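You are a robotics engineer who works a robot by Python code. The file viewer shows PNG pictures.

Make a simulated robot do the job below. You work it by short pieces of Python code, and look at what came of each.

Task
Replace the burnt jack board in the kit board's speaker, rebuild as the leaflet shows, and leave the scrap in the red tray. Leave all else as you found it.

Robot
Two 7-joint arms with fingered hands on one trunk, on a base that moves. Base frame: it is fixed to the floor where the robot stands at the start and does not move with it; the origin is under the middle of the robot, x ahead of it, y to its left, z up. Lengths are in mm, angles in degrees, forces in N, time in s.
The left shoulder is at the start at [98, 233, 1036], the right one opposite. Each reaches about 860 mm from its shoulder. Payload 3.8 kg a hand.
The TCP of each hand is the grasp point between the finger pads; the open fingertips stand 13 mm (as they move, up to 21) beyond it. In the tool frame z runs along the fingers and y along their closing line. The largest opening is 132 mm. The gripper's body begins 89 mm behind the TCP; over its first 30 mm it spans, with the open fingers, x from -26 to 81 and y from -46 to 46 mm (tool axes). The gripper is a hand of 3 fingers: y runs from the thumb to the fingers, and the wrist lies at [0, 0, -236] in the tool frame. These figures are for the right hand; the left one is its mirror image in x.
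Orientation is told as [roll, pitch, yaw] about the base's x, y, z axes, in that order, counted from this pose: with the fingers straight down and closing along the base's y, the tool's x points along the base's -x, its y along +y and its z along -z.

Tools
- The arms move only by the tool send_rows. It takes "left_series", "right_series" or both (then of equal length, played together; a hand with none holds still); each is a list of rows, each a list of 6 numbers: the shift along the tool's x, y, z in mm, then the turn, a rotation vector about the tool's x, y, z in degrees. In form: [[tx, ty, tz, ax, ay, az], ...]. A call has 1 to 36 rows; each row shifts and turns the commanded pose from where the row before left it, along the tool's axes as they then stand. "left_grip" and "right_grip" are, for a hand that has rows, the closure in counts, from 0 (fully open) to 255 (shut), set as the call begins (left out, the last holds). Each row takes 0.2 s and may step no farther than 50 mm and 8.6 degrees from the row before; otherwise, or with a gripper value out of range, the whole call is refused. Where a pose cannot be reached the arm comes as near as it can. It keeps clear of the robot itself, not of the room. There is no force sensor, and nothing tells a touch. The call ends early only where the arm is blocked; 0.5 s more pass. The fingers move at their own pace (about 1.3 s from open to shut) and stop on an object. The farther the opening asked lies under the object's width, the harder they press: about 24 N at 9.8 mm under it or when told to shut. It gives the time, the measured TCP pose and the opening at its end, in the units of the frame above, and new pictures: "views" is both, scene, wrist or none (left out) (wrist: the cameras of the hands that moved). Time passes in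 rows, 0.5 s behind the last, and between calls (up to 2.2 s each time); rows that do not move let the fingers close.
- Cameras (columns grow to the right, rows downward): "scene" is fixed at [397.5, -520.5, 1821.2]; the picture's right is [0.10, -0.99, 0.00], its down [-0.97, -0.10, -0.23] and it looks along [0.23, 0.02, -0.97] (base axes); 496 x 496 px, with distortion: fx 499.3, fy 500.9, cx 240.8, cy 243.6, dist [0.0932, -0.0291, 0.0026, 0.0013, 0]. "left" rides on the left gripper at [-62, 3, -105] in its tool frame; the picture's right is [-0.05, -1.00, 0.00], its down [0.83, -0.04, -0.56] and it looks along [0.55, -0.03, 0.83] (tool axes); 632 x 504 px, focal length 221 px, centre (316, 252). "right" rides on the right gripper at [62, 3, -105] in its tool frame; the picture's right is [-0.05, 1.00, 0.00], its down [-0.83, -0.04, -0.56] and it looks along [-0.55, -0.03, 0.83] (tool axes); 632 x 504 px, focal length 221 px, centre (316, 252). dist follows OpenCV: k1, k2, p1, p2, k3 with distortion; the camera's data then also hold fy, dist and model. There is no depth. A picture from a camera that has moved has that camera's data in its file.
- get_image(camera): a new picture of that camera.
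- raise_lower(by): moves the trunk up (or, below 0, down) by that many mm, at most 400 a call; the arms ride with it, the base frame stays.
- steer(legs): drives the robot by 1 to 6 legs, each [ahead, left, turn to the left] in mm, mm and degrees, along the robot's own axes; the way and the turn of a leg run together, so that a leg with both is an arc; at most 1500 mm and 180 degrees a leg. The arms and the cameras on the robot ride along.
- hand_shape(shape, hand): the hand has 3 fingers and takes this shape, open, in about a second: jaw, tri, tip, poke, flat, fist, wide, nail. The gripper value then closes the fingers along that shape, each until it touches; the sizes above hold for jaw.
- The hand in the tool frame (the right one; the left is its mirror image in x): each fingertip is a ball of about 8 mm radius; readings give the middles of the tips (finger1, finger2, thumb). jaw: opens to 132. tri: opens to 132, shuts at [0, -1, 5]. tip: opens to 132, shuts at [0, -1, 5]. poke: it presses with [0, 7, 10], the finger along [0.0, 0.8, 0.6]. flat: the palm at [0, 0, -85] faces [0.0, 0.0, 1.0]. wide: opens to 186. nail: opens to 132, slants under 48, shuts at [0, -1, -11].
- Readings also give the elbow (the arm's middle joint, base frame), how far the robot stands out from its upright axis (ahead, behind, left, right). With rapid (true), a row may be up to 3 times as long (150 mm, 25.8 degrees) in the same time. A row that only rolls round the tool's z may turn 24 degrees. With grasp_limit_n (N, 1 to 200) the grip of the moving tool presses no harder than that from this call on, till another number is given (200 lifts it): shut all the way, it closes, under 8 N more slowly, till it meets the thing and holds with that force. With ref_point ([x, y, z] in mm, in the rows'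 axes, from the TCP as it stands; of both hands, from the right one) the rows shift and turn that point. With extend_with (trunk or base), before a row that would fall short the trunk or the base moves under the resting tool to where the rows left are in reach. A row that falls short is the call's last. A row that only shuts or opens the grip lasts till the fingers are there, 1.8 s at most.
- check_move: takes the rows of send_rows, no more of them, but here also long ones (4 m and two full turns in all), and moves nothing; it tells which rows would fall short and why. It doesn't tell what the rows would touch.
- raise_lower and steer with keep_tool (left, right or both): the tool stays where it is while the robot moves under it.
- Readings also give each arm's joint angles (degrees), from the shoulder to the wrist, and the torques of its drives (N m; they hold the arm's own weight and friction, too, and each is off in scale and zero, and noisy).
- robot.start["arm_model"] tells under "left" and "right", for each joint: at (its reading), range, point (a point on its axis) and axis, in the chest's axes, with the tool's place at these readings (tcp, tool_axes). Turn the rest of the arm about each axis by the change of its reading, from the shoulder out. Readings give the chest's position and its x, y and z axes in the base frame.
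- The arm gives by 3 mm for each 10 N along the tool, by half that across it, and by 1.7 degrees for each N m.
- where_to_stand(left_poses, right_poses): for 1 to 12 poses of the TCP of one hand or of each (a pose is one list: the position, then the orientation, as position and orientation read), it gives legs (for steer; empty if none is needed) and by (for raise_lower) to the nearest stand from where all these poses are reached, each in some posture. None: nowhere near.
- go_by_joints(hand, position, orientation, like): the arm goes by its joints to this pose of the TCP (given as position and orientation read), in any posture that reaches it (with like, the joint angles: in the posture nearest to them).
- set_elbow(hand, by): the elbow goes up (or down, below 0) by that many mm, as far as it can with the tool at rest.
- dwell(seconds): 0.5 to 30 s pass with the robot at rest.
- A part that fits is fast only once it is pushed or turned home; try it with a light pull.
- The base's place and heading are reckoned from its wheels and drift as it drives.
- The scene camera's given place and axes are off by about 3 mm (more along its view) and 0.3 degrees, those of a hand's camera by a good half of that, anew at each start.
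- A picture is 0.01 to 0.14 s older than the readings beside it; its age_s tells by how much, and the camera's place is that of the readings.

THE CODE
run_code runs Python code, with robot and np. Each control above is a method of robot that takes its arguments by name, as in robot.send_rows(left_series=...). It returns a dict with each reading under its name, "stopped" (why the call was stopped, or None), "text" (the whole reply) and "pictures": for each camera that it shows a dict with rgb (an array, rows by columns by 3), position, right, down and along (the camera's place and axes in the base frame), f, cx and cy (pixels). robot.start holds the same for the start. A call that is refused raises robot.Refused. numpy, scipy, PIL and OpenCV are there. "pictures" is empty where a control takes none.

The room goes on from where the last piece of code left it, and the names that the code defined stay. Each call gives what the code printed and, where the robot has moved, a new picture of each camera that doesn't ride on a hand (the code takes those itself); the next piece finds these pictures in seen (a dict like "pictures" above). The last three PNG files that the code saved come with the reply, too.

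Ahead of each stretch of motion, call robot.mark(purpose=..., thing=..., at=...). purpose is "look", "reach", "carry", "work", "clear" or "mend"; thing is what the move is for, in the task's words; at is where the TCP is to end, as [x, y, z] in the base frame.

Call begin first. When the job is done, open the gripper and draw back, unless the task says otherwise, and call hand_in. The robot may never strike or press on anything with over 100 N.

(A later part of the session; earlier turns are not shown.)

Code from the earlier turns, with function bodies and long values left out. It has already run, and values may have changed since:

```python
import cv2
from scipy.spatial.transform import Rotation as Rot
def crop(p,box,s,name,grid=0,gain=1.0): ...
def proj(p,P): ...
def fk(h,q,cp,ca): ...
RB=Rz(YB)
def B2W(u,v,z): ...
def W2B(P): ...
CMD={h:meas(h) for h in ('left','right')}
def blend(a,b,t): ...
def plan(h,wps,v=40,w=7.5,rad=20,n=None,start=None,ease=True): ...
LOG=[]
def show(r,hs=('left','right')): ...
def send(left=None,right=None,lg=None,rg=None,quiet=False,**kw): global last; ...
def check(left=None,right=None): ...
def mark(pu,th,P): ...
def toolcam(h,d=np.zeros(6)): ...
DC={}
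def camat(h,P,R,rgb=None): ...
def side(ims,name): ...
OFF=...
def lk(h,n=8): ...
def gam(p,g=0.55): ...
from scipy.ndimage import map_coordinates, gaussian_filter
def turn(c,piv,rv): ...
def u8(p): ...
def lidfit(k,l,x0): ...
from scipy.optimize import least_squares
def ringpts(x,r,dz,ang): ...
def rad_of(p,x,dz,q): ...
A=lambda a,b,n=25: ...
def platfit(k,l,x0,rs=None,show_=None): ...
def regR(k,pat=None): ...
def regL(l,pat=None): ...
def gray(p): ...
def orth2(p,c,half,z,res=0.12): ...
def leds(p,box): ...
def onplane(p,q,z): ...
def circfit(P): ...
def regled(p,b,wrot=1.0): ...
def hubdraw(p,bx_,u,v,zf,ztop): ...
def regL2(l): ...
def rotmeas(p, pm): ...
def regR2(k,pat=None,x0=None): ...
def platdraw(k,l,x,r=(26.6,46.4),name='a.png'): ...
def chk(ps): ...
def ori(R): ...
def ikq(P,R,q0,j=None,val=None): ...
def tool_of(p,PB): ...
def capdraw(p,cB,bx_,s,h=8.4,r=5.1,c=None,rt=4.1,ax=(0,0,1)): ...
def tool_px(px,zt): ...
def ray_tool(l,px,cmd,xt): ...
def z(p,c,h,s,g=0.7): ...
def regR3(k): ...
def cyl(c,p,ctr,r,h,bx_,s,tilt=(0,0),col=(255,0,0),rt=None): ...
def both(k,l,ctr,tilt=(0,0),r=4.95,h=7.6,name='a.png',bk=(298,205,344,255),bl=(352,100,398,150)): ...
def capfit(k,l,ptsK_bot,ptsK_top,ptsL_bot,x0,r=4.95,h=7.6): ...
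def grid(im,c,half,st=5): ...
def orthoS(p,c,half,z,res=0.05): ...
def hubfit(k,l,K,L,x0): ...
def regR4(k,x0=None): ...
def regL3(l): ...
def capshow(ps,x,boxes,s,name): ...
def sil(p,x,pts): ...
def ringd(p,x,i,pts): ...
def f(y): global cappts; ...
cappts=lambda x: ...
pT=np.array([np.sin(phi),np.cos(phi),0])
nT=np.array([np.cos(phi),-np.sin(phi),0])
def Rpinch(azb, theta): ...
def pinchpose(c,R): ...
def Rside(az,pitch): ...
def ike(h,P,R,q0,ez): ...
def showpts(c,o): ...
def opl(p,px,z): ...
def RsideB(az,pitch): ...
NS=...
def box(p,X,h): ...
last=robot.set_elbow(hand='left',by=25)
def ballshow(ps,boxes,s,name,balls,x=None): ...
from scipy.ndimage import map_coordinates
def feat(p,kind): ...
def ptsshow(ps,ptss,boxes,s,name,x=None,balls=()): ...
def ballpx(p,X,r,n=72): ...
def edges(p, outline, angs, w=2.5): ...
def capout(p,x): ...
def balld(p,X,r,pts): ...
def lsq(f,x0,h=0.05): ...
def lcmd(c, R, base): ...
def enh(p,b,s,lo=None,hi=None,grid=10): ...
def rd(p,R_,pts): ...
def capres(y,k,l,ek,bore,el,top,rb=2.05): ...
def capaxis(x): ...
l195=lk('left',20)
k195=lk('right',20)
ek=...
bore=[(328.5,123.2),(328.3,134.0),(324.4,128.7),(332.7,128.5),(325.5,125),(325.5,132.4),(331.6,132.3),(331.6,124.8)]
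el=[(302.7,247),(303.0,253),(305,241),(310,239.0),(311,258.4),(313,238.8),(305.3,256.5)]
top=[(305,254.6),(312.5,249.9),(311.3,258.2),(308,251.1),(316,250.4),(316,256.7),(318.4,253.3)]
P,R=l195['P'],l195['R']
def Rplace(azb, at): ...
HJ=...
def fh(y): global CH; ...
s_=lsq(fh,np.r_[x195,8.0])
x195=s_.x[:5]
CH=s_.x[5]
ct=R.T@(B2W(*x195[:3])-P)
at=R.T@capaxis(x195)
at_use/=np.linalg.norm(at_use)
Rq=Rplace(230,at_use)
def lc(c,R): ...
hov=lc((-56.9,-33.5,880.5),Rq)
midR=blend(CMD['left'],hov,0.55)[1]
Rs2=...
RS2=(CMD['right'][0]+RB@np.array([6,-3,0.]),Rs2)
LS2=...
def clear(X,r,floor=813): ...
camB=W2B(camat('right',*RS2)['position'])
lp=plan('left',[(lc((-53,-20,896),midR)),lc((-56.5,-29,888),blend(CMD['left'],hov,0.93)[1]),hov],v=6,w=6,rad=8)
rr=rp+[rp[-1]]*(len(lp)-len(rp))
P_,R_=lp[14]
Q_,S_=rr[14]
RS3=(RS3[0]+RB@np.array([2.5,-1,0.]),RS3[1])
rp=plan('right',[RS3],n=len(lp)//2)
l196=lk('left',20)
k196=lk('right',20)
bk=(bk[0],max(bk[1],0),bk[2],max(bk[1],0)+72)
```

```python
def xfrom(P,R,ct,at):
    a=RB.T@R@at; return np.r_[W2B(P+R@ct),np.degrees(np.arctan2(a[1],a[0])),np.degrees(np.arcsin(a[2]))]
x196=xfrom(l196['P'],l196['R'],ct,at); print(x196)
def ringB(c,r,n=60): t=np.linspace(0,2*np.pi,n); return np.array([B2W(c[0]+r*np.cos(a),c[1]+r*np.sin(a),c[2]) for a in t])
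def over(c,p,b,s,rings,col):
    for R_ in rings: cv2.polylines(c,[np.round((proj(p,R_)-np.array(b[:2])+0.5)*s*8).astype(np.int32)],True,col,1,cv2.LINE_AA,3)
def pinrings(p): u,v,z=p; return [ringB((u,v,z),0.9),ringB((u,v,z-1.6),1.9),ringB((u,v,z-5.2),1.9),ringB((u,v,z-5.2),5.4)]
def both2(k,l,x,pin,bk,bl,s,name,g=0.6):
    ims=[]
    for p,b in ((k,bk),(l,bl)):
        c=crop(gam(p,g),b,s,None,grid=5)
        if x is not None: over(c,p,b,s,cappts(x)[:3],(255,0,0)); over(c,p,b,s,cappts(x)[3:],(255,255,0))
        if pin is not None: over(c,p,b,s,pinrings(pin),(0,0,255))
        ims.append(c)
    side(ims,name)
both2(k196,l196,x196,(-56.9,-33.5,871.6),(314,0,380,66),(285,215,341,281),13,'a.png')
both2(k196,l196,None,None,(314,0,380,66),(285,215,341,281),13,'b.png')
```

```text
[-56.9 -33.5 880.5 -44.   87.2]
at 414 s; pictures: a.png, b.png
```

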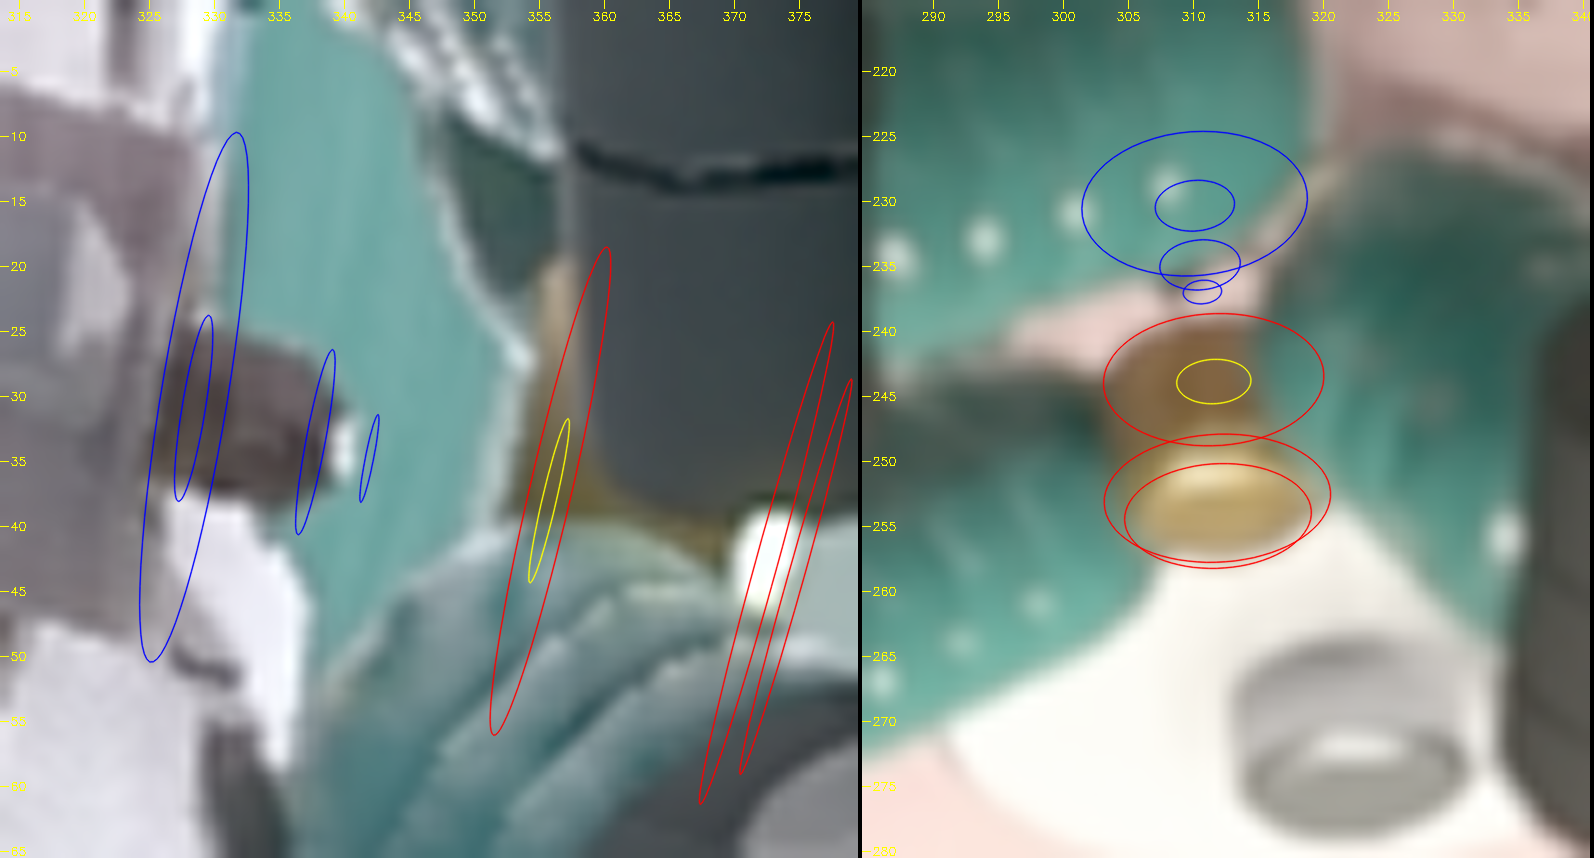

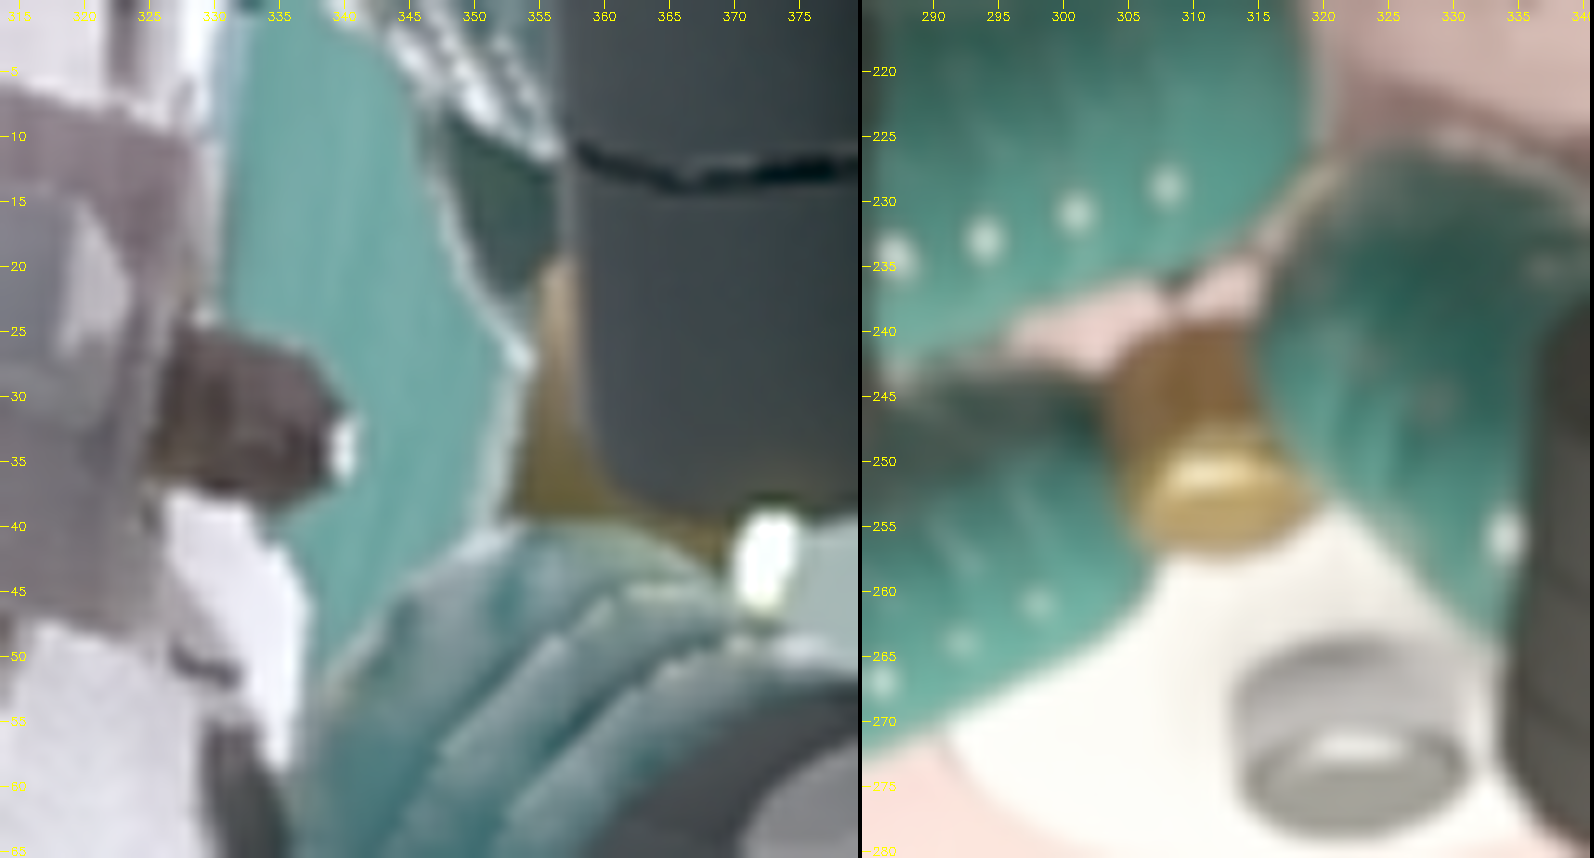

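```python
b=(270,150,410,300); s=7
c=crop(gam(l196,0.9),b,s,None,grid=10)
over(c,l196,b,s,[ringB((-11.6,0.4,870),6.7),ringB((-11.6,0.4,861),46.5,200),ringB((-11.6,0.4,861.3),26,100)]+pinrings((-56.9,-33.5,871.6)),(0,0,255))
b2=(280,0,420,150); c2=crop(gam(k196,0.6),b2,s,None,grid=10)
over(c2,k196,b2,s,[ringB((-11.6,0.4,870),6.7),ringB((-11.6,0.4,861),46.5,200)]+pinrings((-56.9,-33.5,871.6)),(0,0,255))
P,R=l196['P'],l196['R']
for k,r_ in (('T',8.3),('F1',7.7),('F2',7.7),('Tn',1),('F1n',1),('F2n',1)):
    q=ballpx(k196,P+R@np.array(HJ[k]),r_); cv2.polylines(c2,[np.round((q-np.array(b2[:2])+0.5)*s*8).astype(np.int32)],True,(255,0,255),1,cv2.LINE_AA,3)
side([c,c2],'a.png')
for dz in (0,-2,-4,-6,-7.5):
    print(dz,{k:round(clear(P+R@np.array(HJ[k])+[0,0,dz],r_),1) for k,r_ in (('T',8.3),('F1',7.7),('F2',7.7),('Tn',3),('F1n',3),('F2n',3),('F2k',10))})
for k in HJ: print(k,W2B(P+R@np.array(HJ[k])))
```

```text
0 {'T': np.float64(3.2), 'F1': np.float64(5.2), 'F2': np.float64(5.8), 'Tn': np.float64(3.5), 'F1n': np.float64(6.0), 'F2n': np.float64(4.8), 'F2k': np.float64(16.7)}
-2 {'T': np.float64(2.1), 'F1': np.float64(3.9), 'F2': np.float64(4.6), 'Tn': np.float64(2.8), 'F1n': np.float64(5.1), 'F2n': np.float64(4.8), 'F2k': np.float64(15.1)}
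-4 {'T': np.float64(1.4), 'F1': np.float64(2.9), 'F2': np.float64(3.6), 'Tn': np.float64(2.7), 'F1n': np.float64(4.1), 'F2n': np.float64(4.3), 'F2k': np.float64(13.5)}
-6 {'T': np.float64(0.0), 'F1': np.float64(2.1), 'F2': np.float64(3.0), 'Tn': np.float64(2.7), 'F1n': np.float64(2.5), 'F2n': np.float64(2.3), 'F2k': np.float64(12.0)}
-7.5 {'T': np.float64(-1.0), 'F1': np.float64(1.2), 'F2': np.float64(2.8), 'Tn': np.float64(2.7), 'F1n': np.float64(1.6), 'F2n': np.float64(0.8), 'F2k': np.float64(11.0)}
T [-66.1 -27.2 878.4]
F1 [-47.7 -40.  880.6]
F2 [-71.1 -42.7 873.9]
Tn [-62.9 -23.4 868.6]
F1n [-44.5 -37.6 871.1]
F2n [-68.7 -39.3 864.3]
F2k [-70.6 -60.3 887.3]
F1k [-47.6 -56.5 895. ]
Tk [-76.4 -20.5 896.9]
at 414 s; pictures: a.png
```

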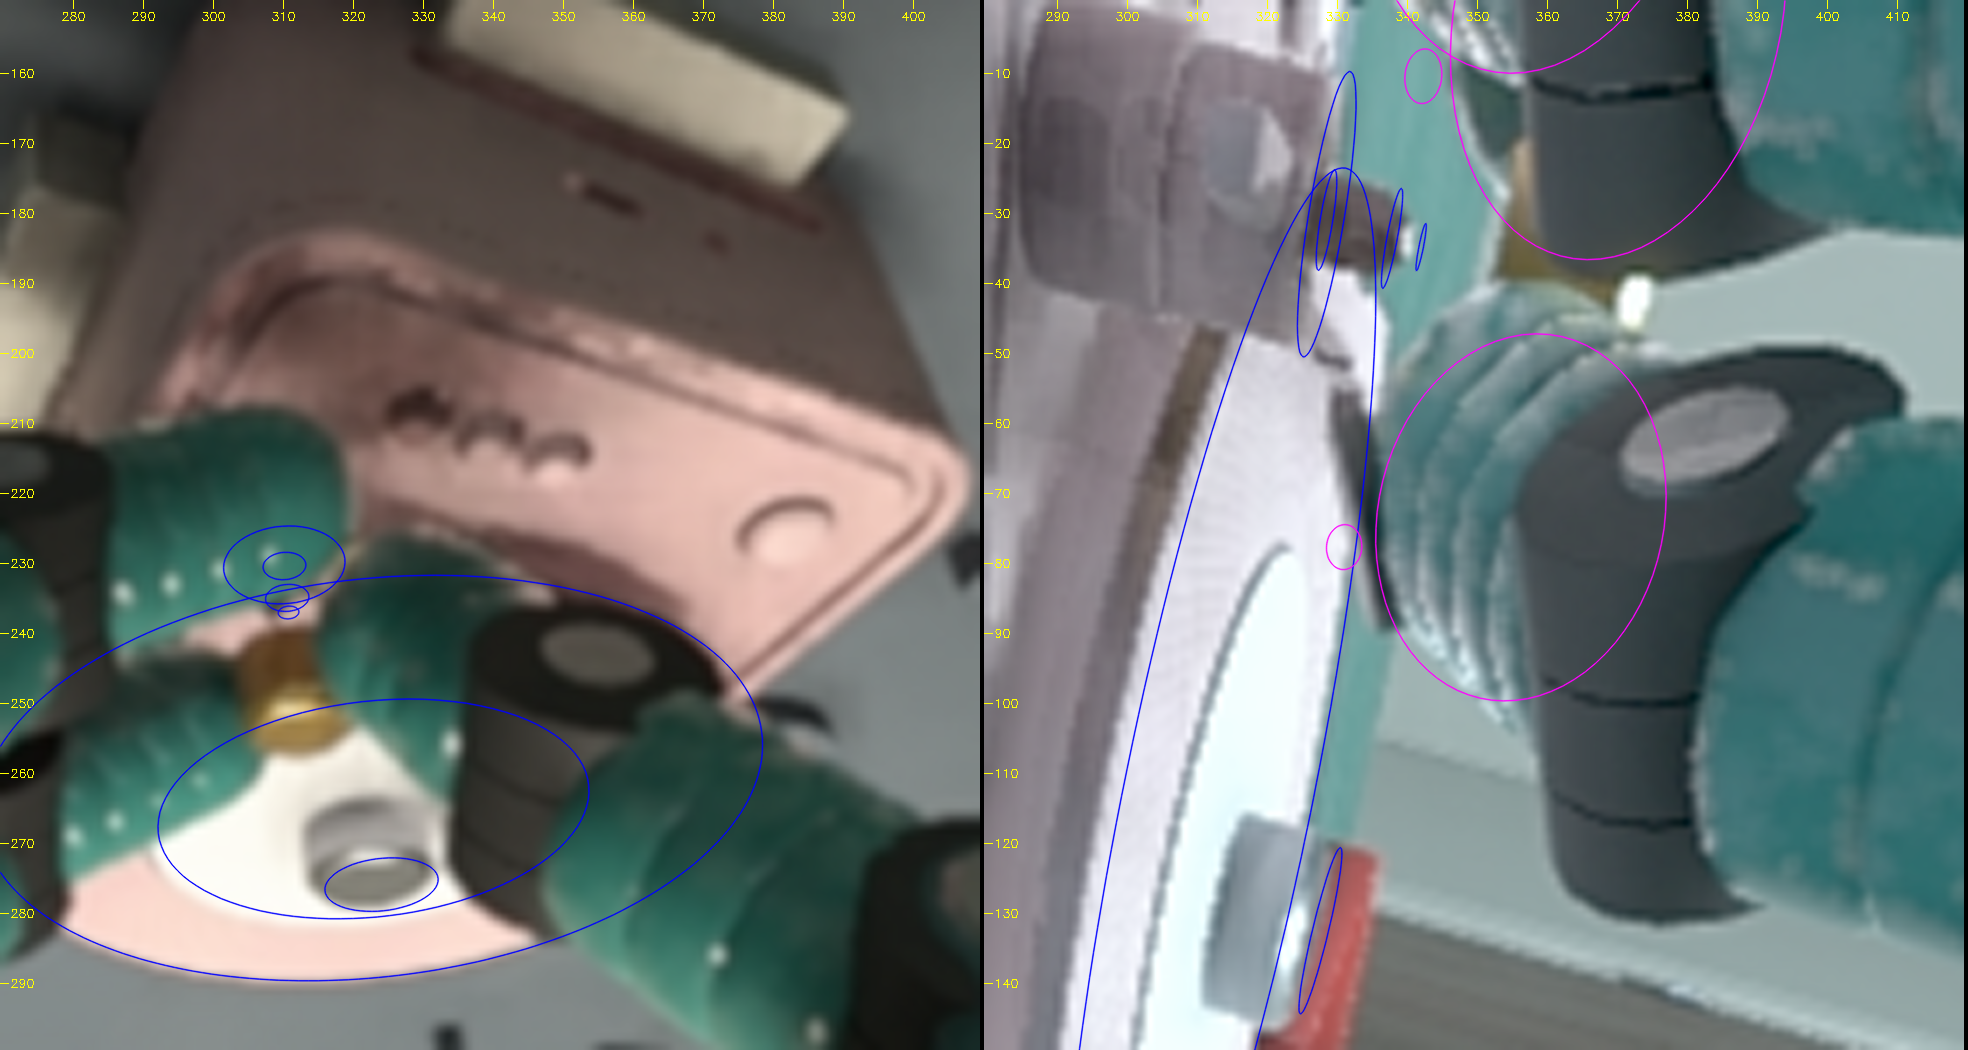

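```python
print(RB.T@l196['right'],RB.T@l196['down'],RB.T@k196['down'])
c0=CMD['left']; tg=(c0[0]+RB@np.array([-0.45,-1.2,-2.0]),c0[1])
mark('carry','gold cap',tg[0])
r=send(left=plan('left',[tg],n=2))
print(last['left_fingertips'],last['time_s'])
l197=lk('left',24); k197=lk('right',24)
x197=xfrom(l197['P'],l197['R'],ct,at_use)
both2(k197,l197,x197,(-57.35,-34.7,871.6),(314,0,380,66),(285,215,341,281),13,'a.png')
side([enh(k197,(320,5,370,55),16,grid=5),crop(l197,(288,222,332,272),16,None,grid=5)],'b.png')
```

```text
[-0.4  0.9  0.1] [0.5 0.2 0.8] [ 0.7 -0.7  0.3]
left B [-63.1 -35.3 882.3] err [0.2 0.5 3.1] [-0.  -0.3 -0.3] open 0.1 q [145.0, 9.9, -85.6, 82.3, -83.5, 96.6, -147.3] elbow [-115.3  203.2 1141.2]
[[-11.4, 4.7, 3.2], [12.4, 10.9, 6.1], [-0.5, -8.8, 4.5]] 414.6
left settled B [-62.7 -36.4 881.1] minus cmd [ 0.6 -0.6  1.9] [-0.1, -0.09, -0.35]
right settled B [ 22.5 -58.  885.3] minus cmd [-0.9 -1.1  0.7] [-0.09, -0.21, 0.04]
at 415 s; pictures: scene, a.png, b.png
```

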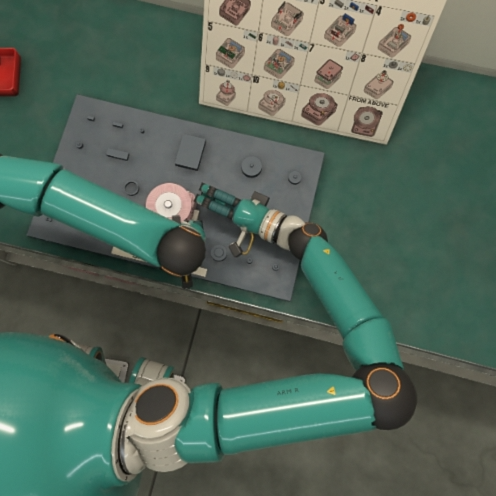

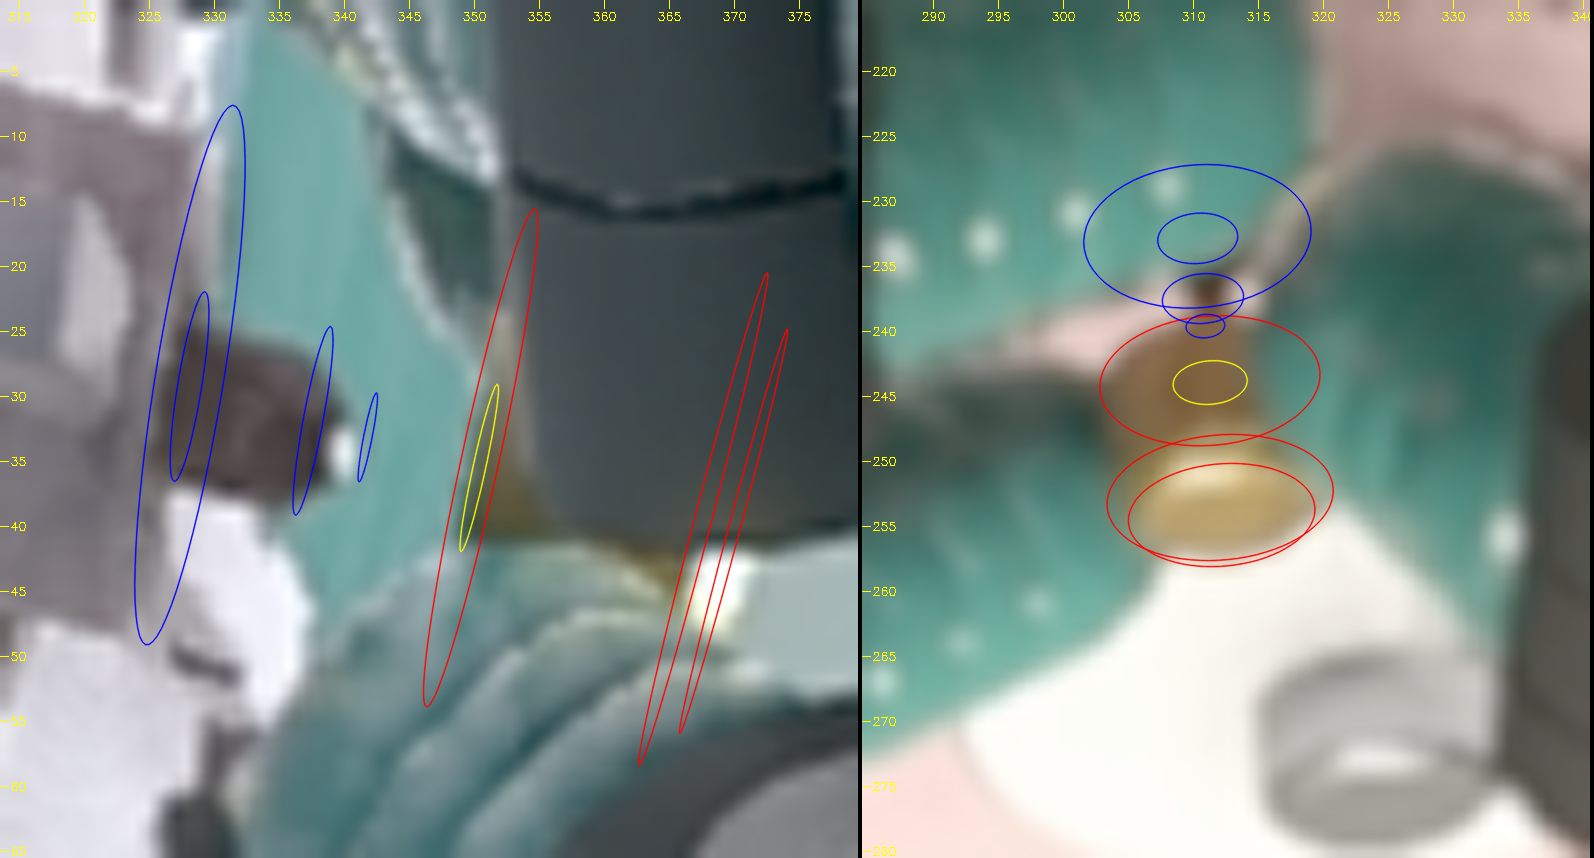

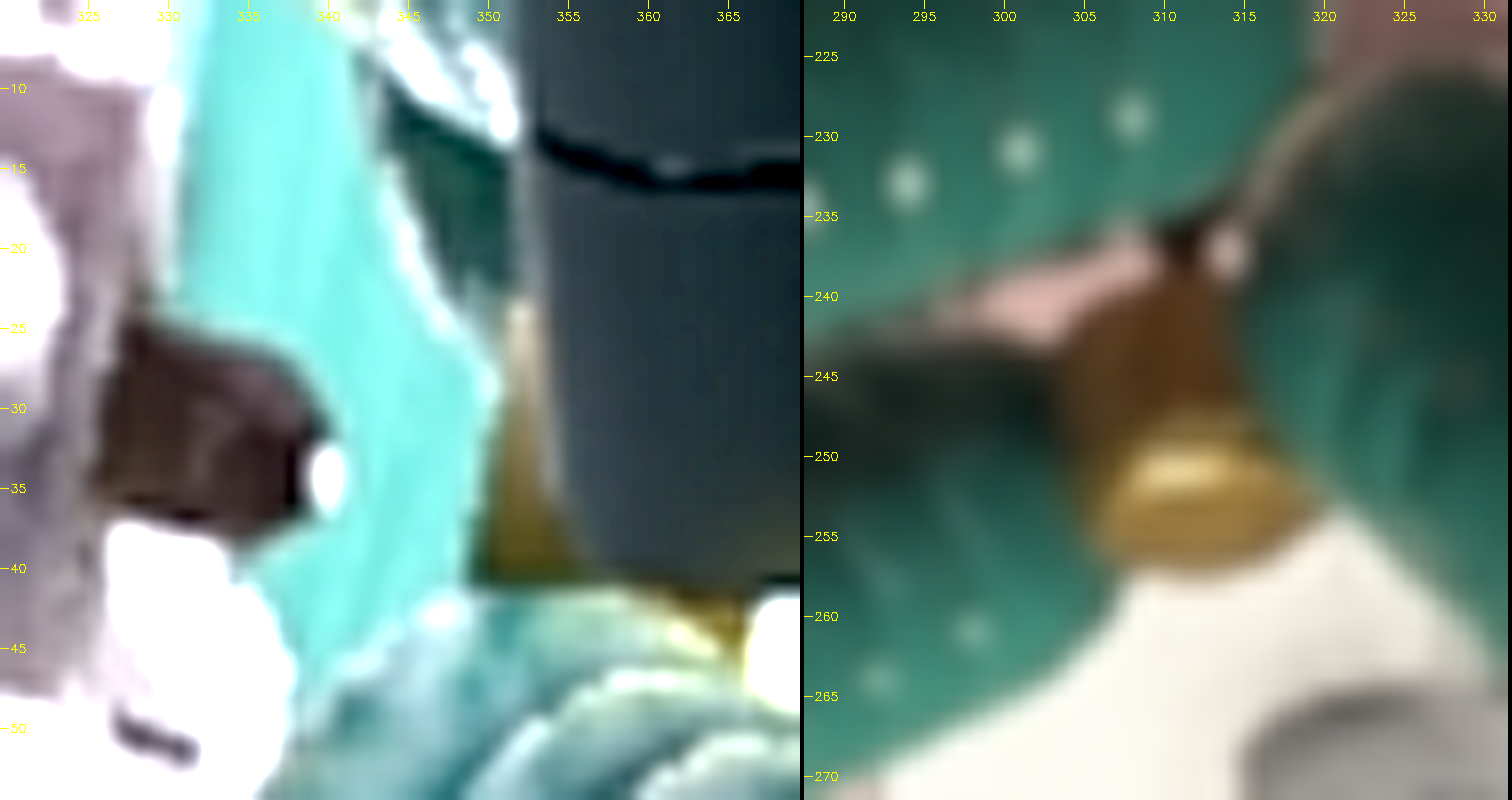

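```python
l198=lk('left',24); k198=lk('right',24)
def shift(p0,p1,b):
    a=cv2.cvtColor(p0['rgb'],cv2.COLOR_RGB2GRAY).astype(float); c=cv2.cvtColor(p1['rgb'],cv2.COLOR_RGB2GRAY).astype(float)
    a=gaussian_filter(np.sqrt(a),0.7); c=gaussian_filter(np.sqrt(c),0.7)
    xs,ys=np.meshgrid(np.arange(b[0],b[2]),np.arange(b[1],b[3])); ref=a[ys,xs].ravel(); ref=(ref-ref.mean())/ref.std()
    def f(d):
        v=map_coordinates(c,[ys.ravel()+d[1],xs.ravel()+d[0]],order=1,mode='nearest'); return (v-v.mean())/v.std()-ref
    best=min(((np.sum(f((i,j))**2),i,j) for i in range(-22,23,2) for j in range(-12,13,2)))
    s=least_squares(f,np.array(best[1:],float)+0.01,diff_step=None,jac=lambda y:np.array([(f(y+e*0.1)-f(y-e*0.1))/0.2 for e in np.eye(2)]).T)
    return np.round(s.x,2).tolist(),round(1-0.5*np.mean(s.fun**2),2)
for nm,(ka,la) in (('197',(k197,l197)),('198',(k198,l198))):
    print(nm,'K pin',shift(k196,ka,(305,12,336,46)),'K capwindow',shift(k196,ka,(348,16,378,50)),'K knuckle',shift(k196,ka,(360,48,400,75)),'L spindle',shift(l196,la,(311,261,331,282)),'L buttons',shift(l196,la,(325,200,392,230)))
side([enh(k198,(320,5,370,55),16,grid=5),crop(l198,(288,222,332,272),16,None,grid=5)],'b.png')
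```

```text
left settled B [-62.7 -36.4 881.1] minus cmd [ 0.6 -0.6  1.9] [-0.1, -0.09, -0.35]
right settled B [ 22.5 -58.  885.3] minus cmd [-0.9 -1.1  0.7] [-0.09, -0.21, 0.04]
197 K pin ([0.18, -0.05], np.float64(0.98)) K capwindow ([-3.77, 2.19], np.float64(0.98)) K knuckle ([-4.18, 2.08], np.float64(0.99)) L spindle ([1.71, 0.98], np.float64(0.99)) L buttons ([2.46, 0.93], np.float64(0.99))
198 K pin ([0.19, -0.05], np.float64(0.98)) K capwindow ([-3.77, 2.19], np.float64(0.98)) K knuckle ([-4.18, 2.08], np.float64(0.99)) L spindle ([1.72, 0.98], np.float64(0.99)) L buttons ([2.46, 0.93], np.float64(0.99))
at 415 s; pictures: b.png
```

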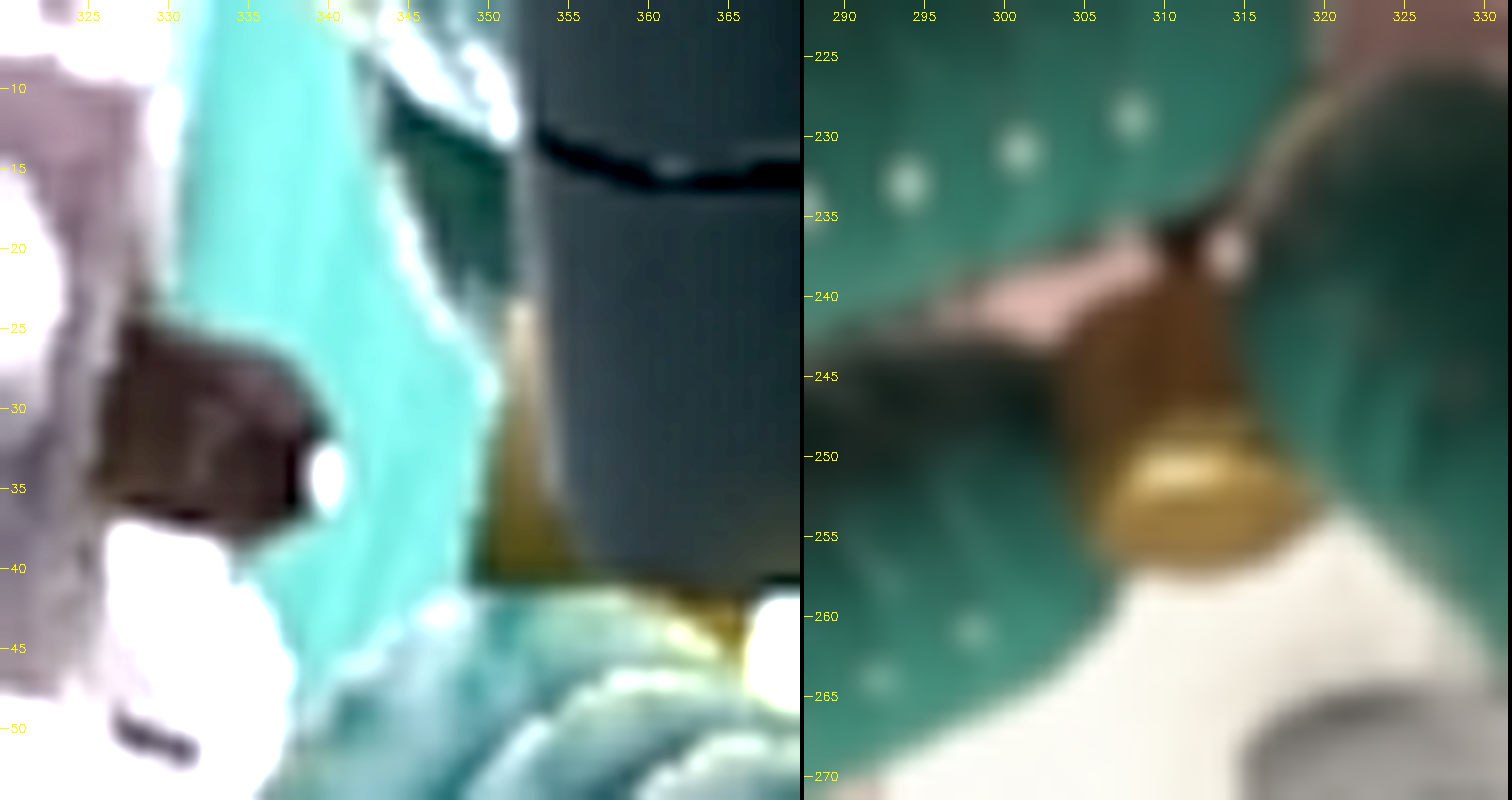

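```python
def jacpx(p,X): return np.array([(proj(p,[X+RB@e*0.5])[0]-proj(p,[X-RB@e*0.5])[0]) for e in np.eye(3)]).T
Jk=jacpx(k196,B2W(-57,-34,878)); Jl1=-jacpx(l196,B2W(-11.6,0.4,866)); Jl2=-jacpx(l196,B2W(-66,0,853))
print(Jk,Jl1,Jl2)
def moved(ka,la):
    a=np.array(shift(k196,ka,(348,16,378,50))[0])-shift(k196,ka,(305,12,336,46))[0]; b=shift(l196,la,(311,261,331,282))[0]; c=shift(l196,la,(325,200,392,230))[0]
    A_=np.vstack([Jk,Jl1,Jl2]); y=np.r_[a,b,c]; d=np.linalg.lstsq(A_,y,rcond=None)[0]; print('moved since 196',np.round(d,2).tolist(),'res',np.round(A_@d-y,2).tolist(),'cmd',np.round(RB.T@(CMD['left'][0]-l196['cmd'][0]),2).tolist()); return d
moved(k198,l198)
last=robot.dwell(seconds=1.0); show(last,['left']); print(last['left_fingertips'])
l199=lk('left',24); k199=lk('right',24); moved(k199,l199)
side([enh(k199,(320,5,370,55),16,grid=5),crop(l199,(288,222,332,272),16,None,grid=5)],'b.png')
```

```text
[[-0.9  0.2  2.6]
 [ 3.7 -0.1  0.7]] [[ 0.6 -1.1 -0.1]
 [-0.6 -0.2 -1.1]] [[ 0.9 -1.2 -0.3]
 [-0.9 -0.4 -1.1]]
moved since 196 [0.79, -1.17, -1.14] res [-0.01, 0.0, 0.1, -0.01, -0.09, -0.0] cmd [-0.45, -1.2, -2.0]
left B [-63.2 -35.3 882.2] err [0.1 0.4 3. ] [-0.  -0.2 -0.3] open 0.1 q [144.9, 9.9, -85.5, 82.3, -83.5, 96.6, -147.3] elbow [-115.3  203.2 1141.2]
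[[-11.4, 4.7, 3.2], [12.4, 10.9, 6.1], [-0.5, -8.8, 4.5]]
left settled B [-62.9 -36.3 881.1] minus cmd [ 0.4 -0.6  1.9] [-0.12, -0.07, -0.35]
right settled B [ 22.5 -57.9 885.3] minus cmd [-0.9 -1.   0.7] [-0.09, -0.21, 0.05]
moved since 196 [0.66, -1.24, -1.24] res [0.06, 0.06, 0.03, 0.1, -0.06, 0.1] cmd [-0.45, -1.2, -2.0]
at 416 s; pictures: scene, b.png
```

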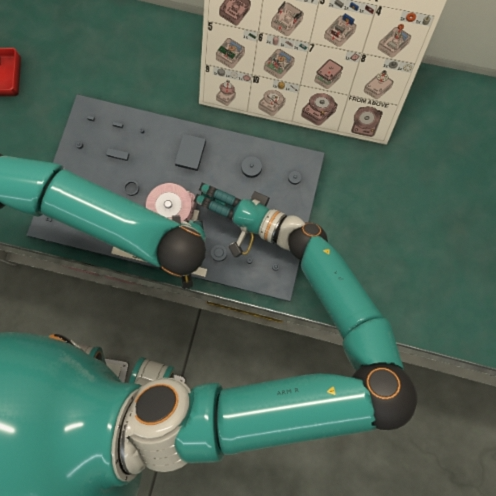

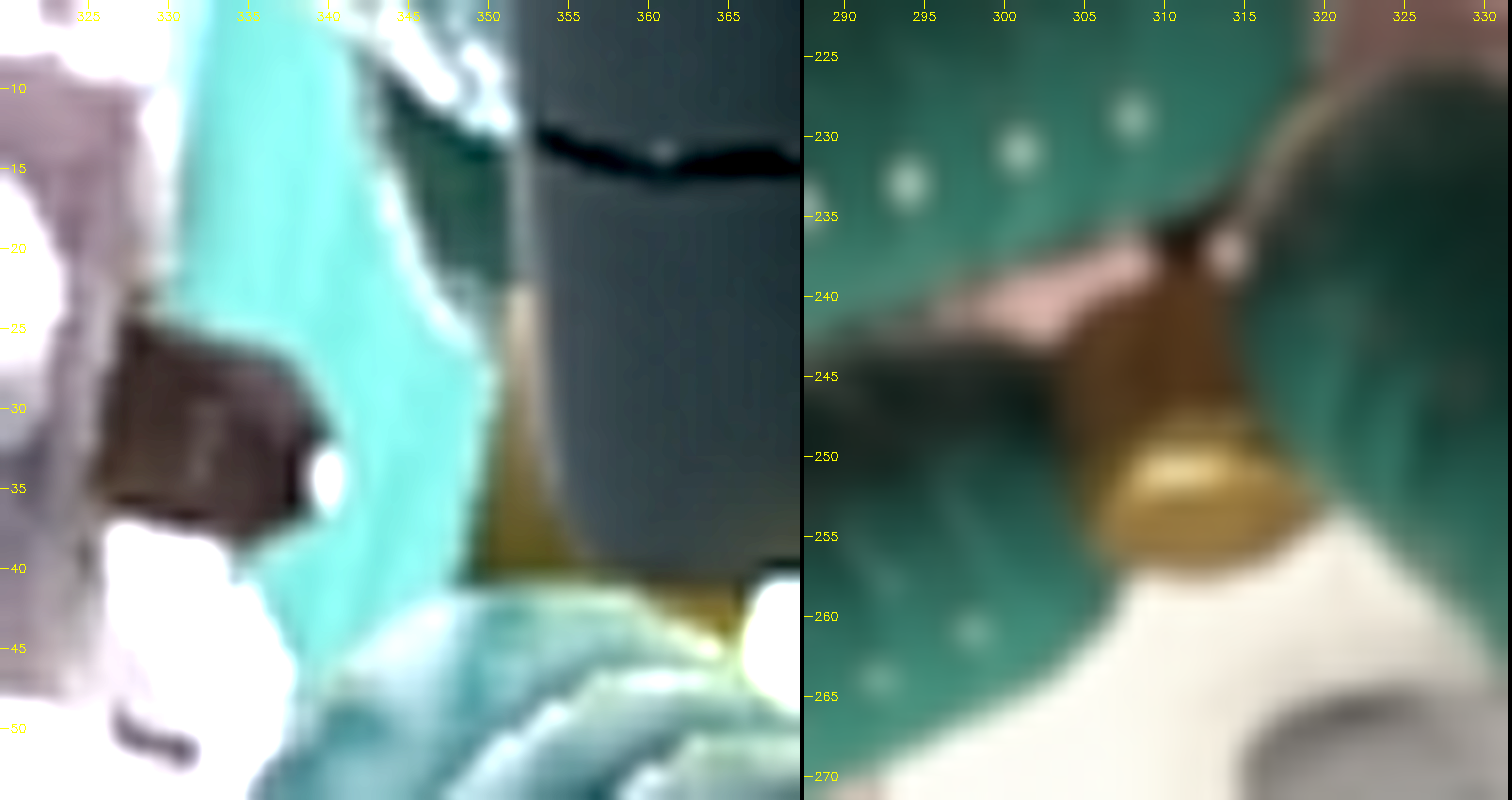

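```python
c0=CMD['left']; tg=(c0[0]+RB@np.array([-1.1,-0.15,-2.3]),c0[1])
mark('carry','gold cap',tg[0])
r=send(left=plan('left',[tg],n=3)+[tg])
print(last['left_fingertips'],last['time_s'])
l200=lk('left',24); k200=lk('right',24); d200=moved(k200,l200)
print('cap bottom minus pin tip',np.round(d200-np.array([0.66,-1.24,-1.24])+[1.12,0.15,4.07],2).tolist())
side([enh(k200,(320,5,370,55),16,grid=5),crop(l200,(288,222,332,272),16,None,grid=5)],'b.png')
```

```text
left B [-66.1 -33.7 878.6] err [-1.7  2.2  1.7] [-0.  -0.3 -0.3] open 0.1 q [144.8, 9.7, -85.6, 82.6, -83.6, 96.4, -146.9] elbow [-114.3  202.4 1141.3]
[[-11.4, 4.7, 3.2], [12.4, 10.9, 6.1], [-0.5, -8.8, 4.5]] 416.5
left settled B [-65.4 -36.6 877.9] minus cmd [-1.  -0.7  1. ] [-0.16, -0.11, -0.37]
right settled B [ 22.5 -57.9 885.3] minus cmd [-0.9 -1.   0.7] [-0.09, -0.21, 0.05]
moved since 196 [-1.58, -1.84, -3.38] res [0.16, 0.19, -0.11, 0.1, -0.04, 0.45] cmd [-1.55, -1.35, -4.3]
cap bottom minus pin tip [-1.12, -0.45, 1.93]
at 417 s; pictures: scene, b.png
```

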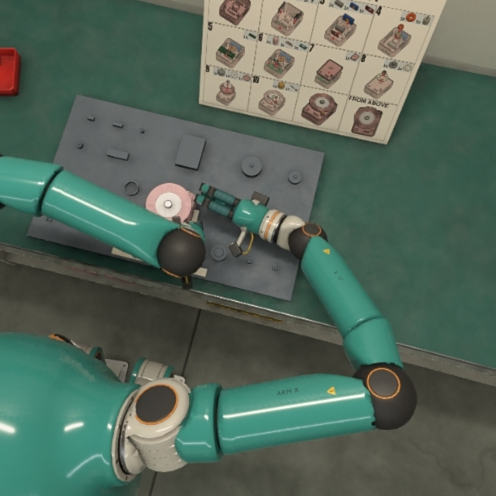

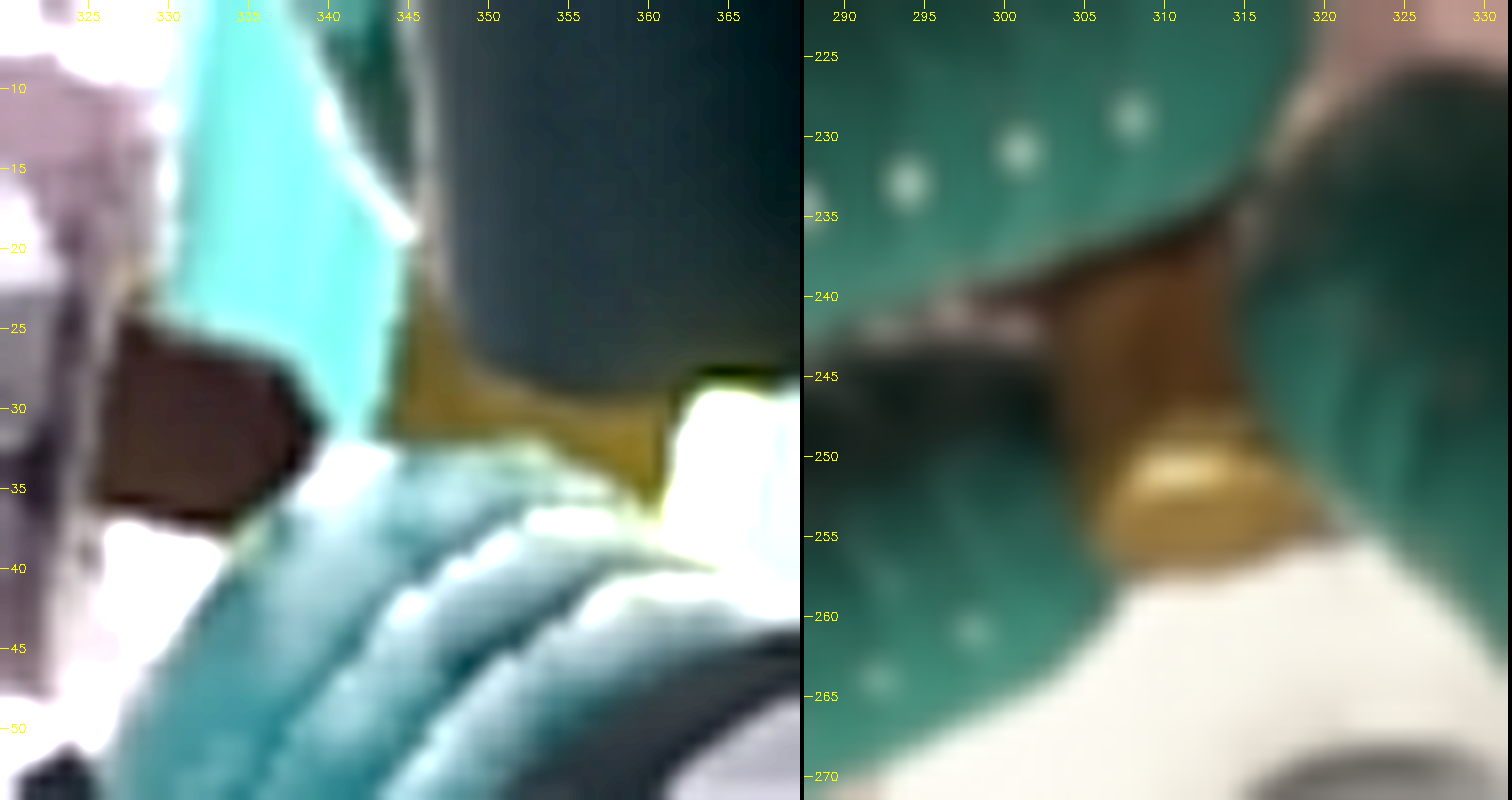

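```python
np.set_printoptions(precision=2,suppress=True,linewidth=160)
rs=[r_ for r_,c_ in LOG[-3:]]; cs=[c_['left'] for r_,c_ in LOG[-3:]]
for r_,c_ in zip(rs,cs):
    q=np.array(r_['left_joint angles']); P_,R_,pts=fk('left',q,np.array(r_['chest position']),r_['chest axes'])
    print(r_['time_s'],q,r_['chest position'],r_['chest axes'][0],'fk-cmd',RB.T@(P_-c_[0]),'torq',r_['left_joint torques'],r_['robot x, y, heading'])
q=np.array(rs[-1]['left_joint angles']); cp=np.array(rs[-1]['chest position']); ca=rs[-1]['chest axes']
P0,R0_,_=fk('left',q,cp,ca); J=np.zeros((6,7))
for j in range(7):
    e=np.zeros(7); e[j]=0.1; P1_,R1_,_=fk('left',q+e,cp,ca); J[:3,j]=RB.T@(P1_-P0)/0.1; J[3:,j]=RB.T@np.degrees(Rot.from_matrix(R1_@R0_.T).as_rotvec())/0.1
print(J)
for d in ([1,0,0],[0,1,0],[0,0,-1]): print(d,np.linalg.pinv(J*np.array([1,1,1,5,5,5])[:,None])@np.r_[d,0,0,0])
print(robot.start['text'][:3000])
```

```text
413.9 [ 145.    10.1  -85.5   82.6  -83.4   96.7 -147.2] [278.5, -169.9, 1024.4] [0.8505, -0.1118, -0.514] fk-cmd [-1.44  0.94  0.36] torq [15.39, 7.64, 6.01, -2.35, -0.24, 0.3, 0.06] [225.9, -162.4, -7.8]
414.6 [ 145.     9.9  -85.6   82.3  -83.5   96.6 -147.3] [278.5, -169.9, 1024.4] [0.8504, -0.1118, -0.5141] fk-cmd [-0.36  1.01  1.72] torq [14.32, 6.54, 6.13, -3.02, -0.21, 0.26, 0.02] [225.9, -162.4, -7.8]
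416.5 [ 144.8    9.7  -85.6   82.6  -83.6   96.4 -146.9] [278.5, -169.9, 1024.4] [0.8504, -0.1118, -0.514] fk-cmd [-1.72  0.2   1.33] torq [14.45, 6.84, 6.25, -2.58, -0.19, 0.27, 0.08] [225.9, -162.4, -7.8]
[[ 0.84  6.41 -3.23 -4.28 -3.86  0.57  0.  ]
 [-1.88  3.84 -4.32  1.04  0.89  3.9  -0.  ]
 [ 6.61  3.74  3.81 -1.73 -1.06  1.2  -0.  ]
 [-0.14 -0.42 -0.87  0.39  0.17  0.94 -0.31]
 [-0.96 -0.18  0.35  0.1   0.97 -0.22 -0.24]
 [-0.25  0.89 -0.34 -0.91  0.19  0.26  0.92]]
[1, 0, 0] [-0.03  0.01 -0.04 -0.15 -0.04 -0.02 -0.17]
[0, 1, 0] [-0.03  0.18 -0.01  0.27 -0.   -0.01  0.09]
[0, 0, -1] [-0.08 -0.03 -0.07  0.04 -0.07 -0.08  0.06]
time_s: 0.0
left_position: [370.2, -42.7, 1011.0]
left_orientation: [0.1, -0.1, 0.1]
left_opening: 131.9
left_shape: jaw
left_fingertips: [[-11.5, 73.8, 5.1], [11.8, 73.9, 4.8], [-0.6, -74.6, 4.6]]
left_joint angles: [135.7, 35.1, -56.4, 100.9, -67.6, 108.3, 12.7]
left_joint torques: [14.98, 4.07, 6.26, -2.35, 0.04, 0.01, 0.05]
left_elbow: [401.6, 232.4, 1141.4]
right_position: [274.1, -394.8, 1028.9]
right_orientation: [-0.1, 0.0, 0.0]
right_opening: 132.0
right_shape: jaw
right_fingertips: [[11.6, 73.6, 4.6], [-11.5, 73.9, 4.4], [-0.2, -75.4, 3.6]]
right_joint angles: [-52.9, 95.1, 123.1, 121.6, -54.0, 115.2, 131.5]
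right_joint torques: [1.0, 0.47, 4.35, -2.24, 0.04, -0.02, 0.0]
right_elbow: [65.1, -549.9, 1123.1]
trunk travel left (down, up): [-325.0, 157.0]
robot x, y, heading: [-0.5, -0.4, -0.1]
stands out: [471.0, 283.0, 309.0, 625.0]
chest position: [50.8, 0.3, 1024.6]
chest axes: [[0.8578, 0.0, -0.514], [0.0, 1.0, 0.0], [0.514, 0.0, 0.8578]]
at 417 s; pictures: none, as the robot has not moved
```

```python
def step(d,name,n=3,pu='carry'):
    c0=CMD['left']; tg=(c0[0]+RB@np.array(d,float),c0[1]); mark(pu,'gold cap',tg[0])
    send(left=plan('left',[tg],n=n)+[tg]); print(last['left_fingertips'],last['left_joint torques'],last['time_s'])
    l=lk('left',20); k=lk('right',20); globals()['l'+name]=l; globals()['k'+name]=k
    a=np.array(shift(k196,k,(360,48,400,75))[0])-shift(k196,k,(290,5,326,45))[0]; b=shift(l196,l,(311,261,331,282))[0]; c=shift(l196,l,(325,200,392,230))[0]
    A_=np.vstack([Jk2,Jl1,Jl2]); y=np.r_[a,b,c]; dd=np.linalg.lstsq(A_,y,rcond=None)[0]
    print('cap bottom minus pin tip',dd+[0.46,1.39,5.31],'res',A_@dd-y,'cmd',RB.T@(CMD['left'][0]-l196['cmd'][0]))
    side([enh(k,(315,2,365,52),16,grid=5),crop(gam(l,0.7),(288,222,332,272),16,None,grid=5)],'b.png')
Jk2=jacpx(k196,B2W(-48,-50,886))
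for k,l in ((k199,l199),(k200,l200)):
    a=np.array(shift(k196,k,(360,48,400,75))[0])-shift(k196,k,(290,5,326,45))[0]; b=shift(l196,l,(311,261,331,282))[0]; c=shift(l196,l,(325,200,392,230))[0]
    A_=np.vstack([Jk2,Jl1,Jl2]); y=np.r_[a,b,c]; dd=np.linalg.lstsq(A_,y,rcond=None)[0]; print(dd+[0.46,1.39,5.31],A_@dd-y)
step((0.8,0.3,-1.0),'201')
```

```text
[1.08 0.15 4.07] [ 0.06  0.09  0.01  0.12 -0.09  0.12]
[-1.17 -0.27  1.61] [ 0.31  0.46 -0.29  0.44 -0.2   0.78]
left B [-65.51 -34.94 876.8 ] err [-1.9   0.67  0.86] [-0.   -0.3  -0.34] open 0.1 q [144.7, 9.7, -85.7, 82.6, -83.7, 96.3, -147.0] elbow [-112.46  202.6  1137.8 ]
[[-11.4, 4.7, 3.2], [12.4, 10.9, 6.1], [-0.5, -8.8, 4.5]] [14.79, 7.28, 6.29, -2.7, -0.15, 0.29, 0.04] 417.4
left settled B [-64.81 -35.67 877.49] minus cmd [-1.21 -0.05  1.55] [-0.14, -0.08, -0.29]
right settled B [ 22.46 -57.86 885.34] minus cmd [-0.93 -0.98  0.75] [-0.09, -0.21, 0.05]
cap bottom minus pin tip [-0.03 -0.11  0.2 ] res [ 0.29  0.43 -0.12  0.5  -0.31  0.66] cmd [-0.75 -1.05 -5.3 ]
at 417 s; pictures: scene, b.png
```

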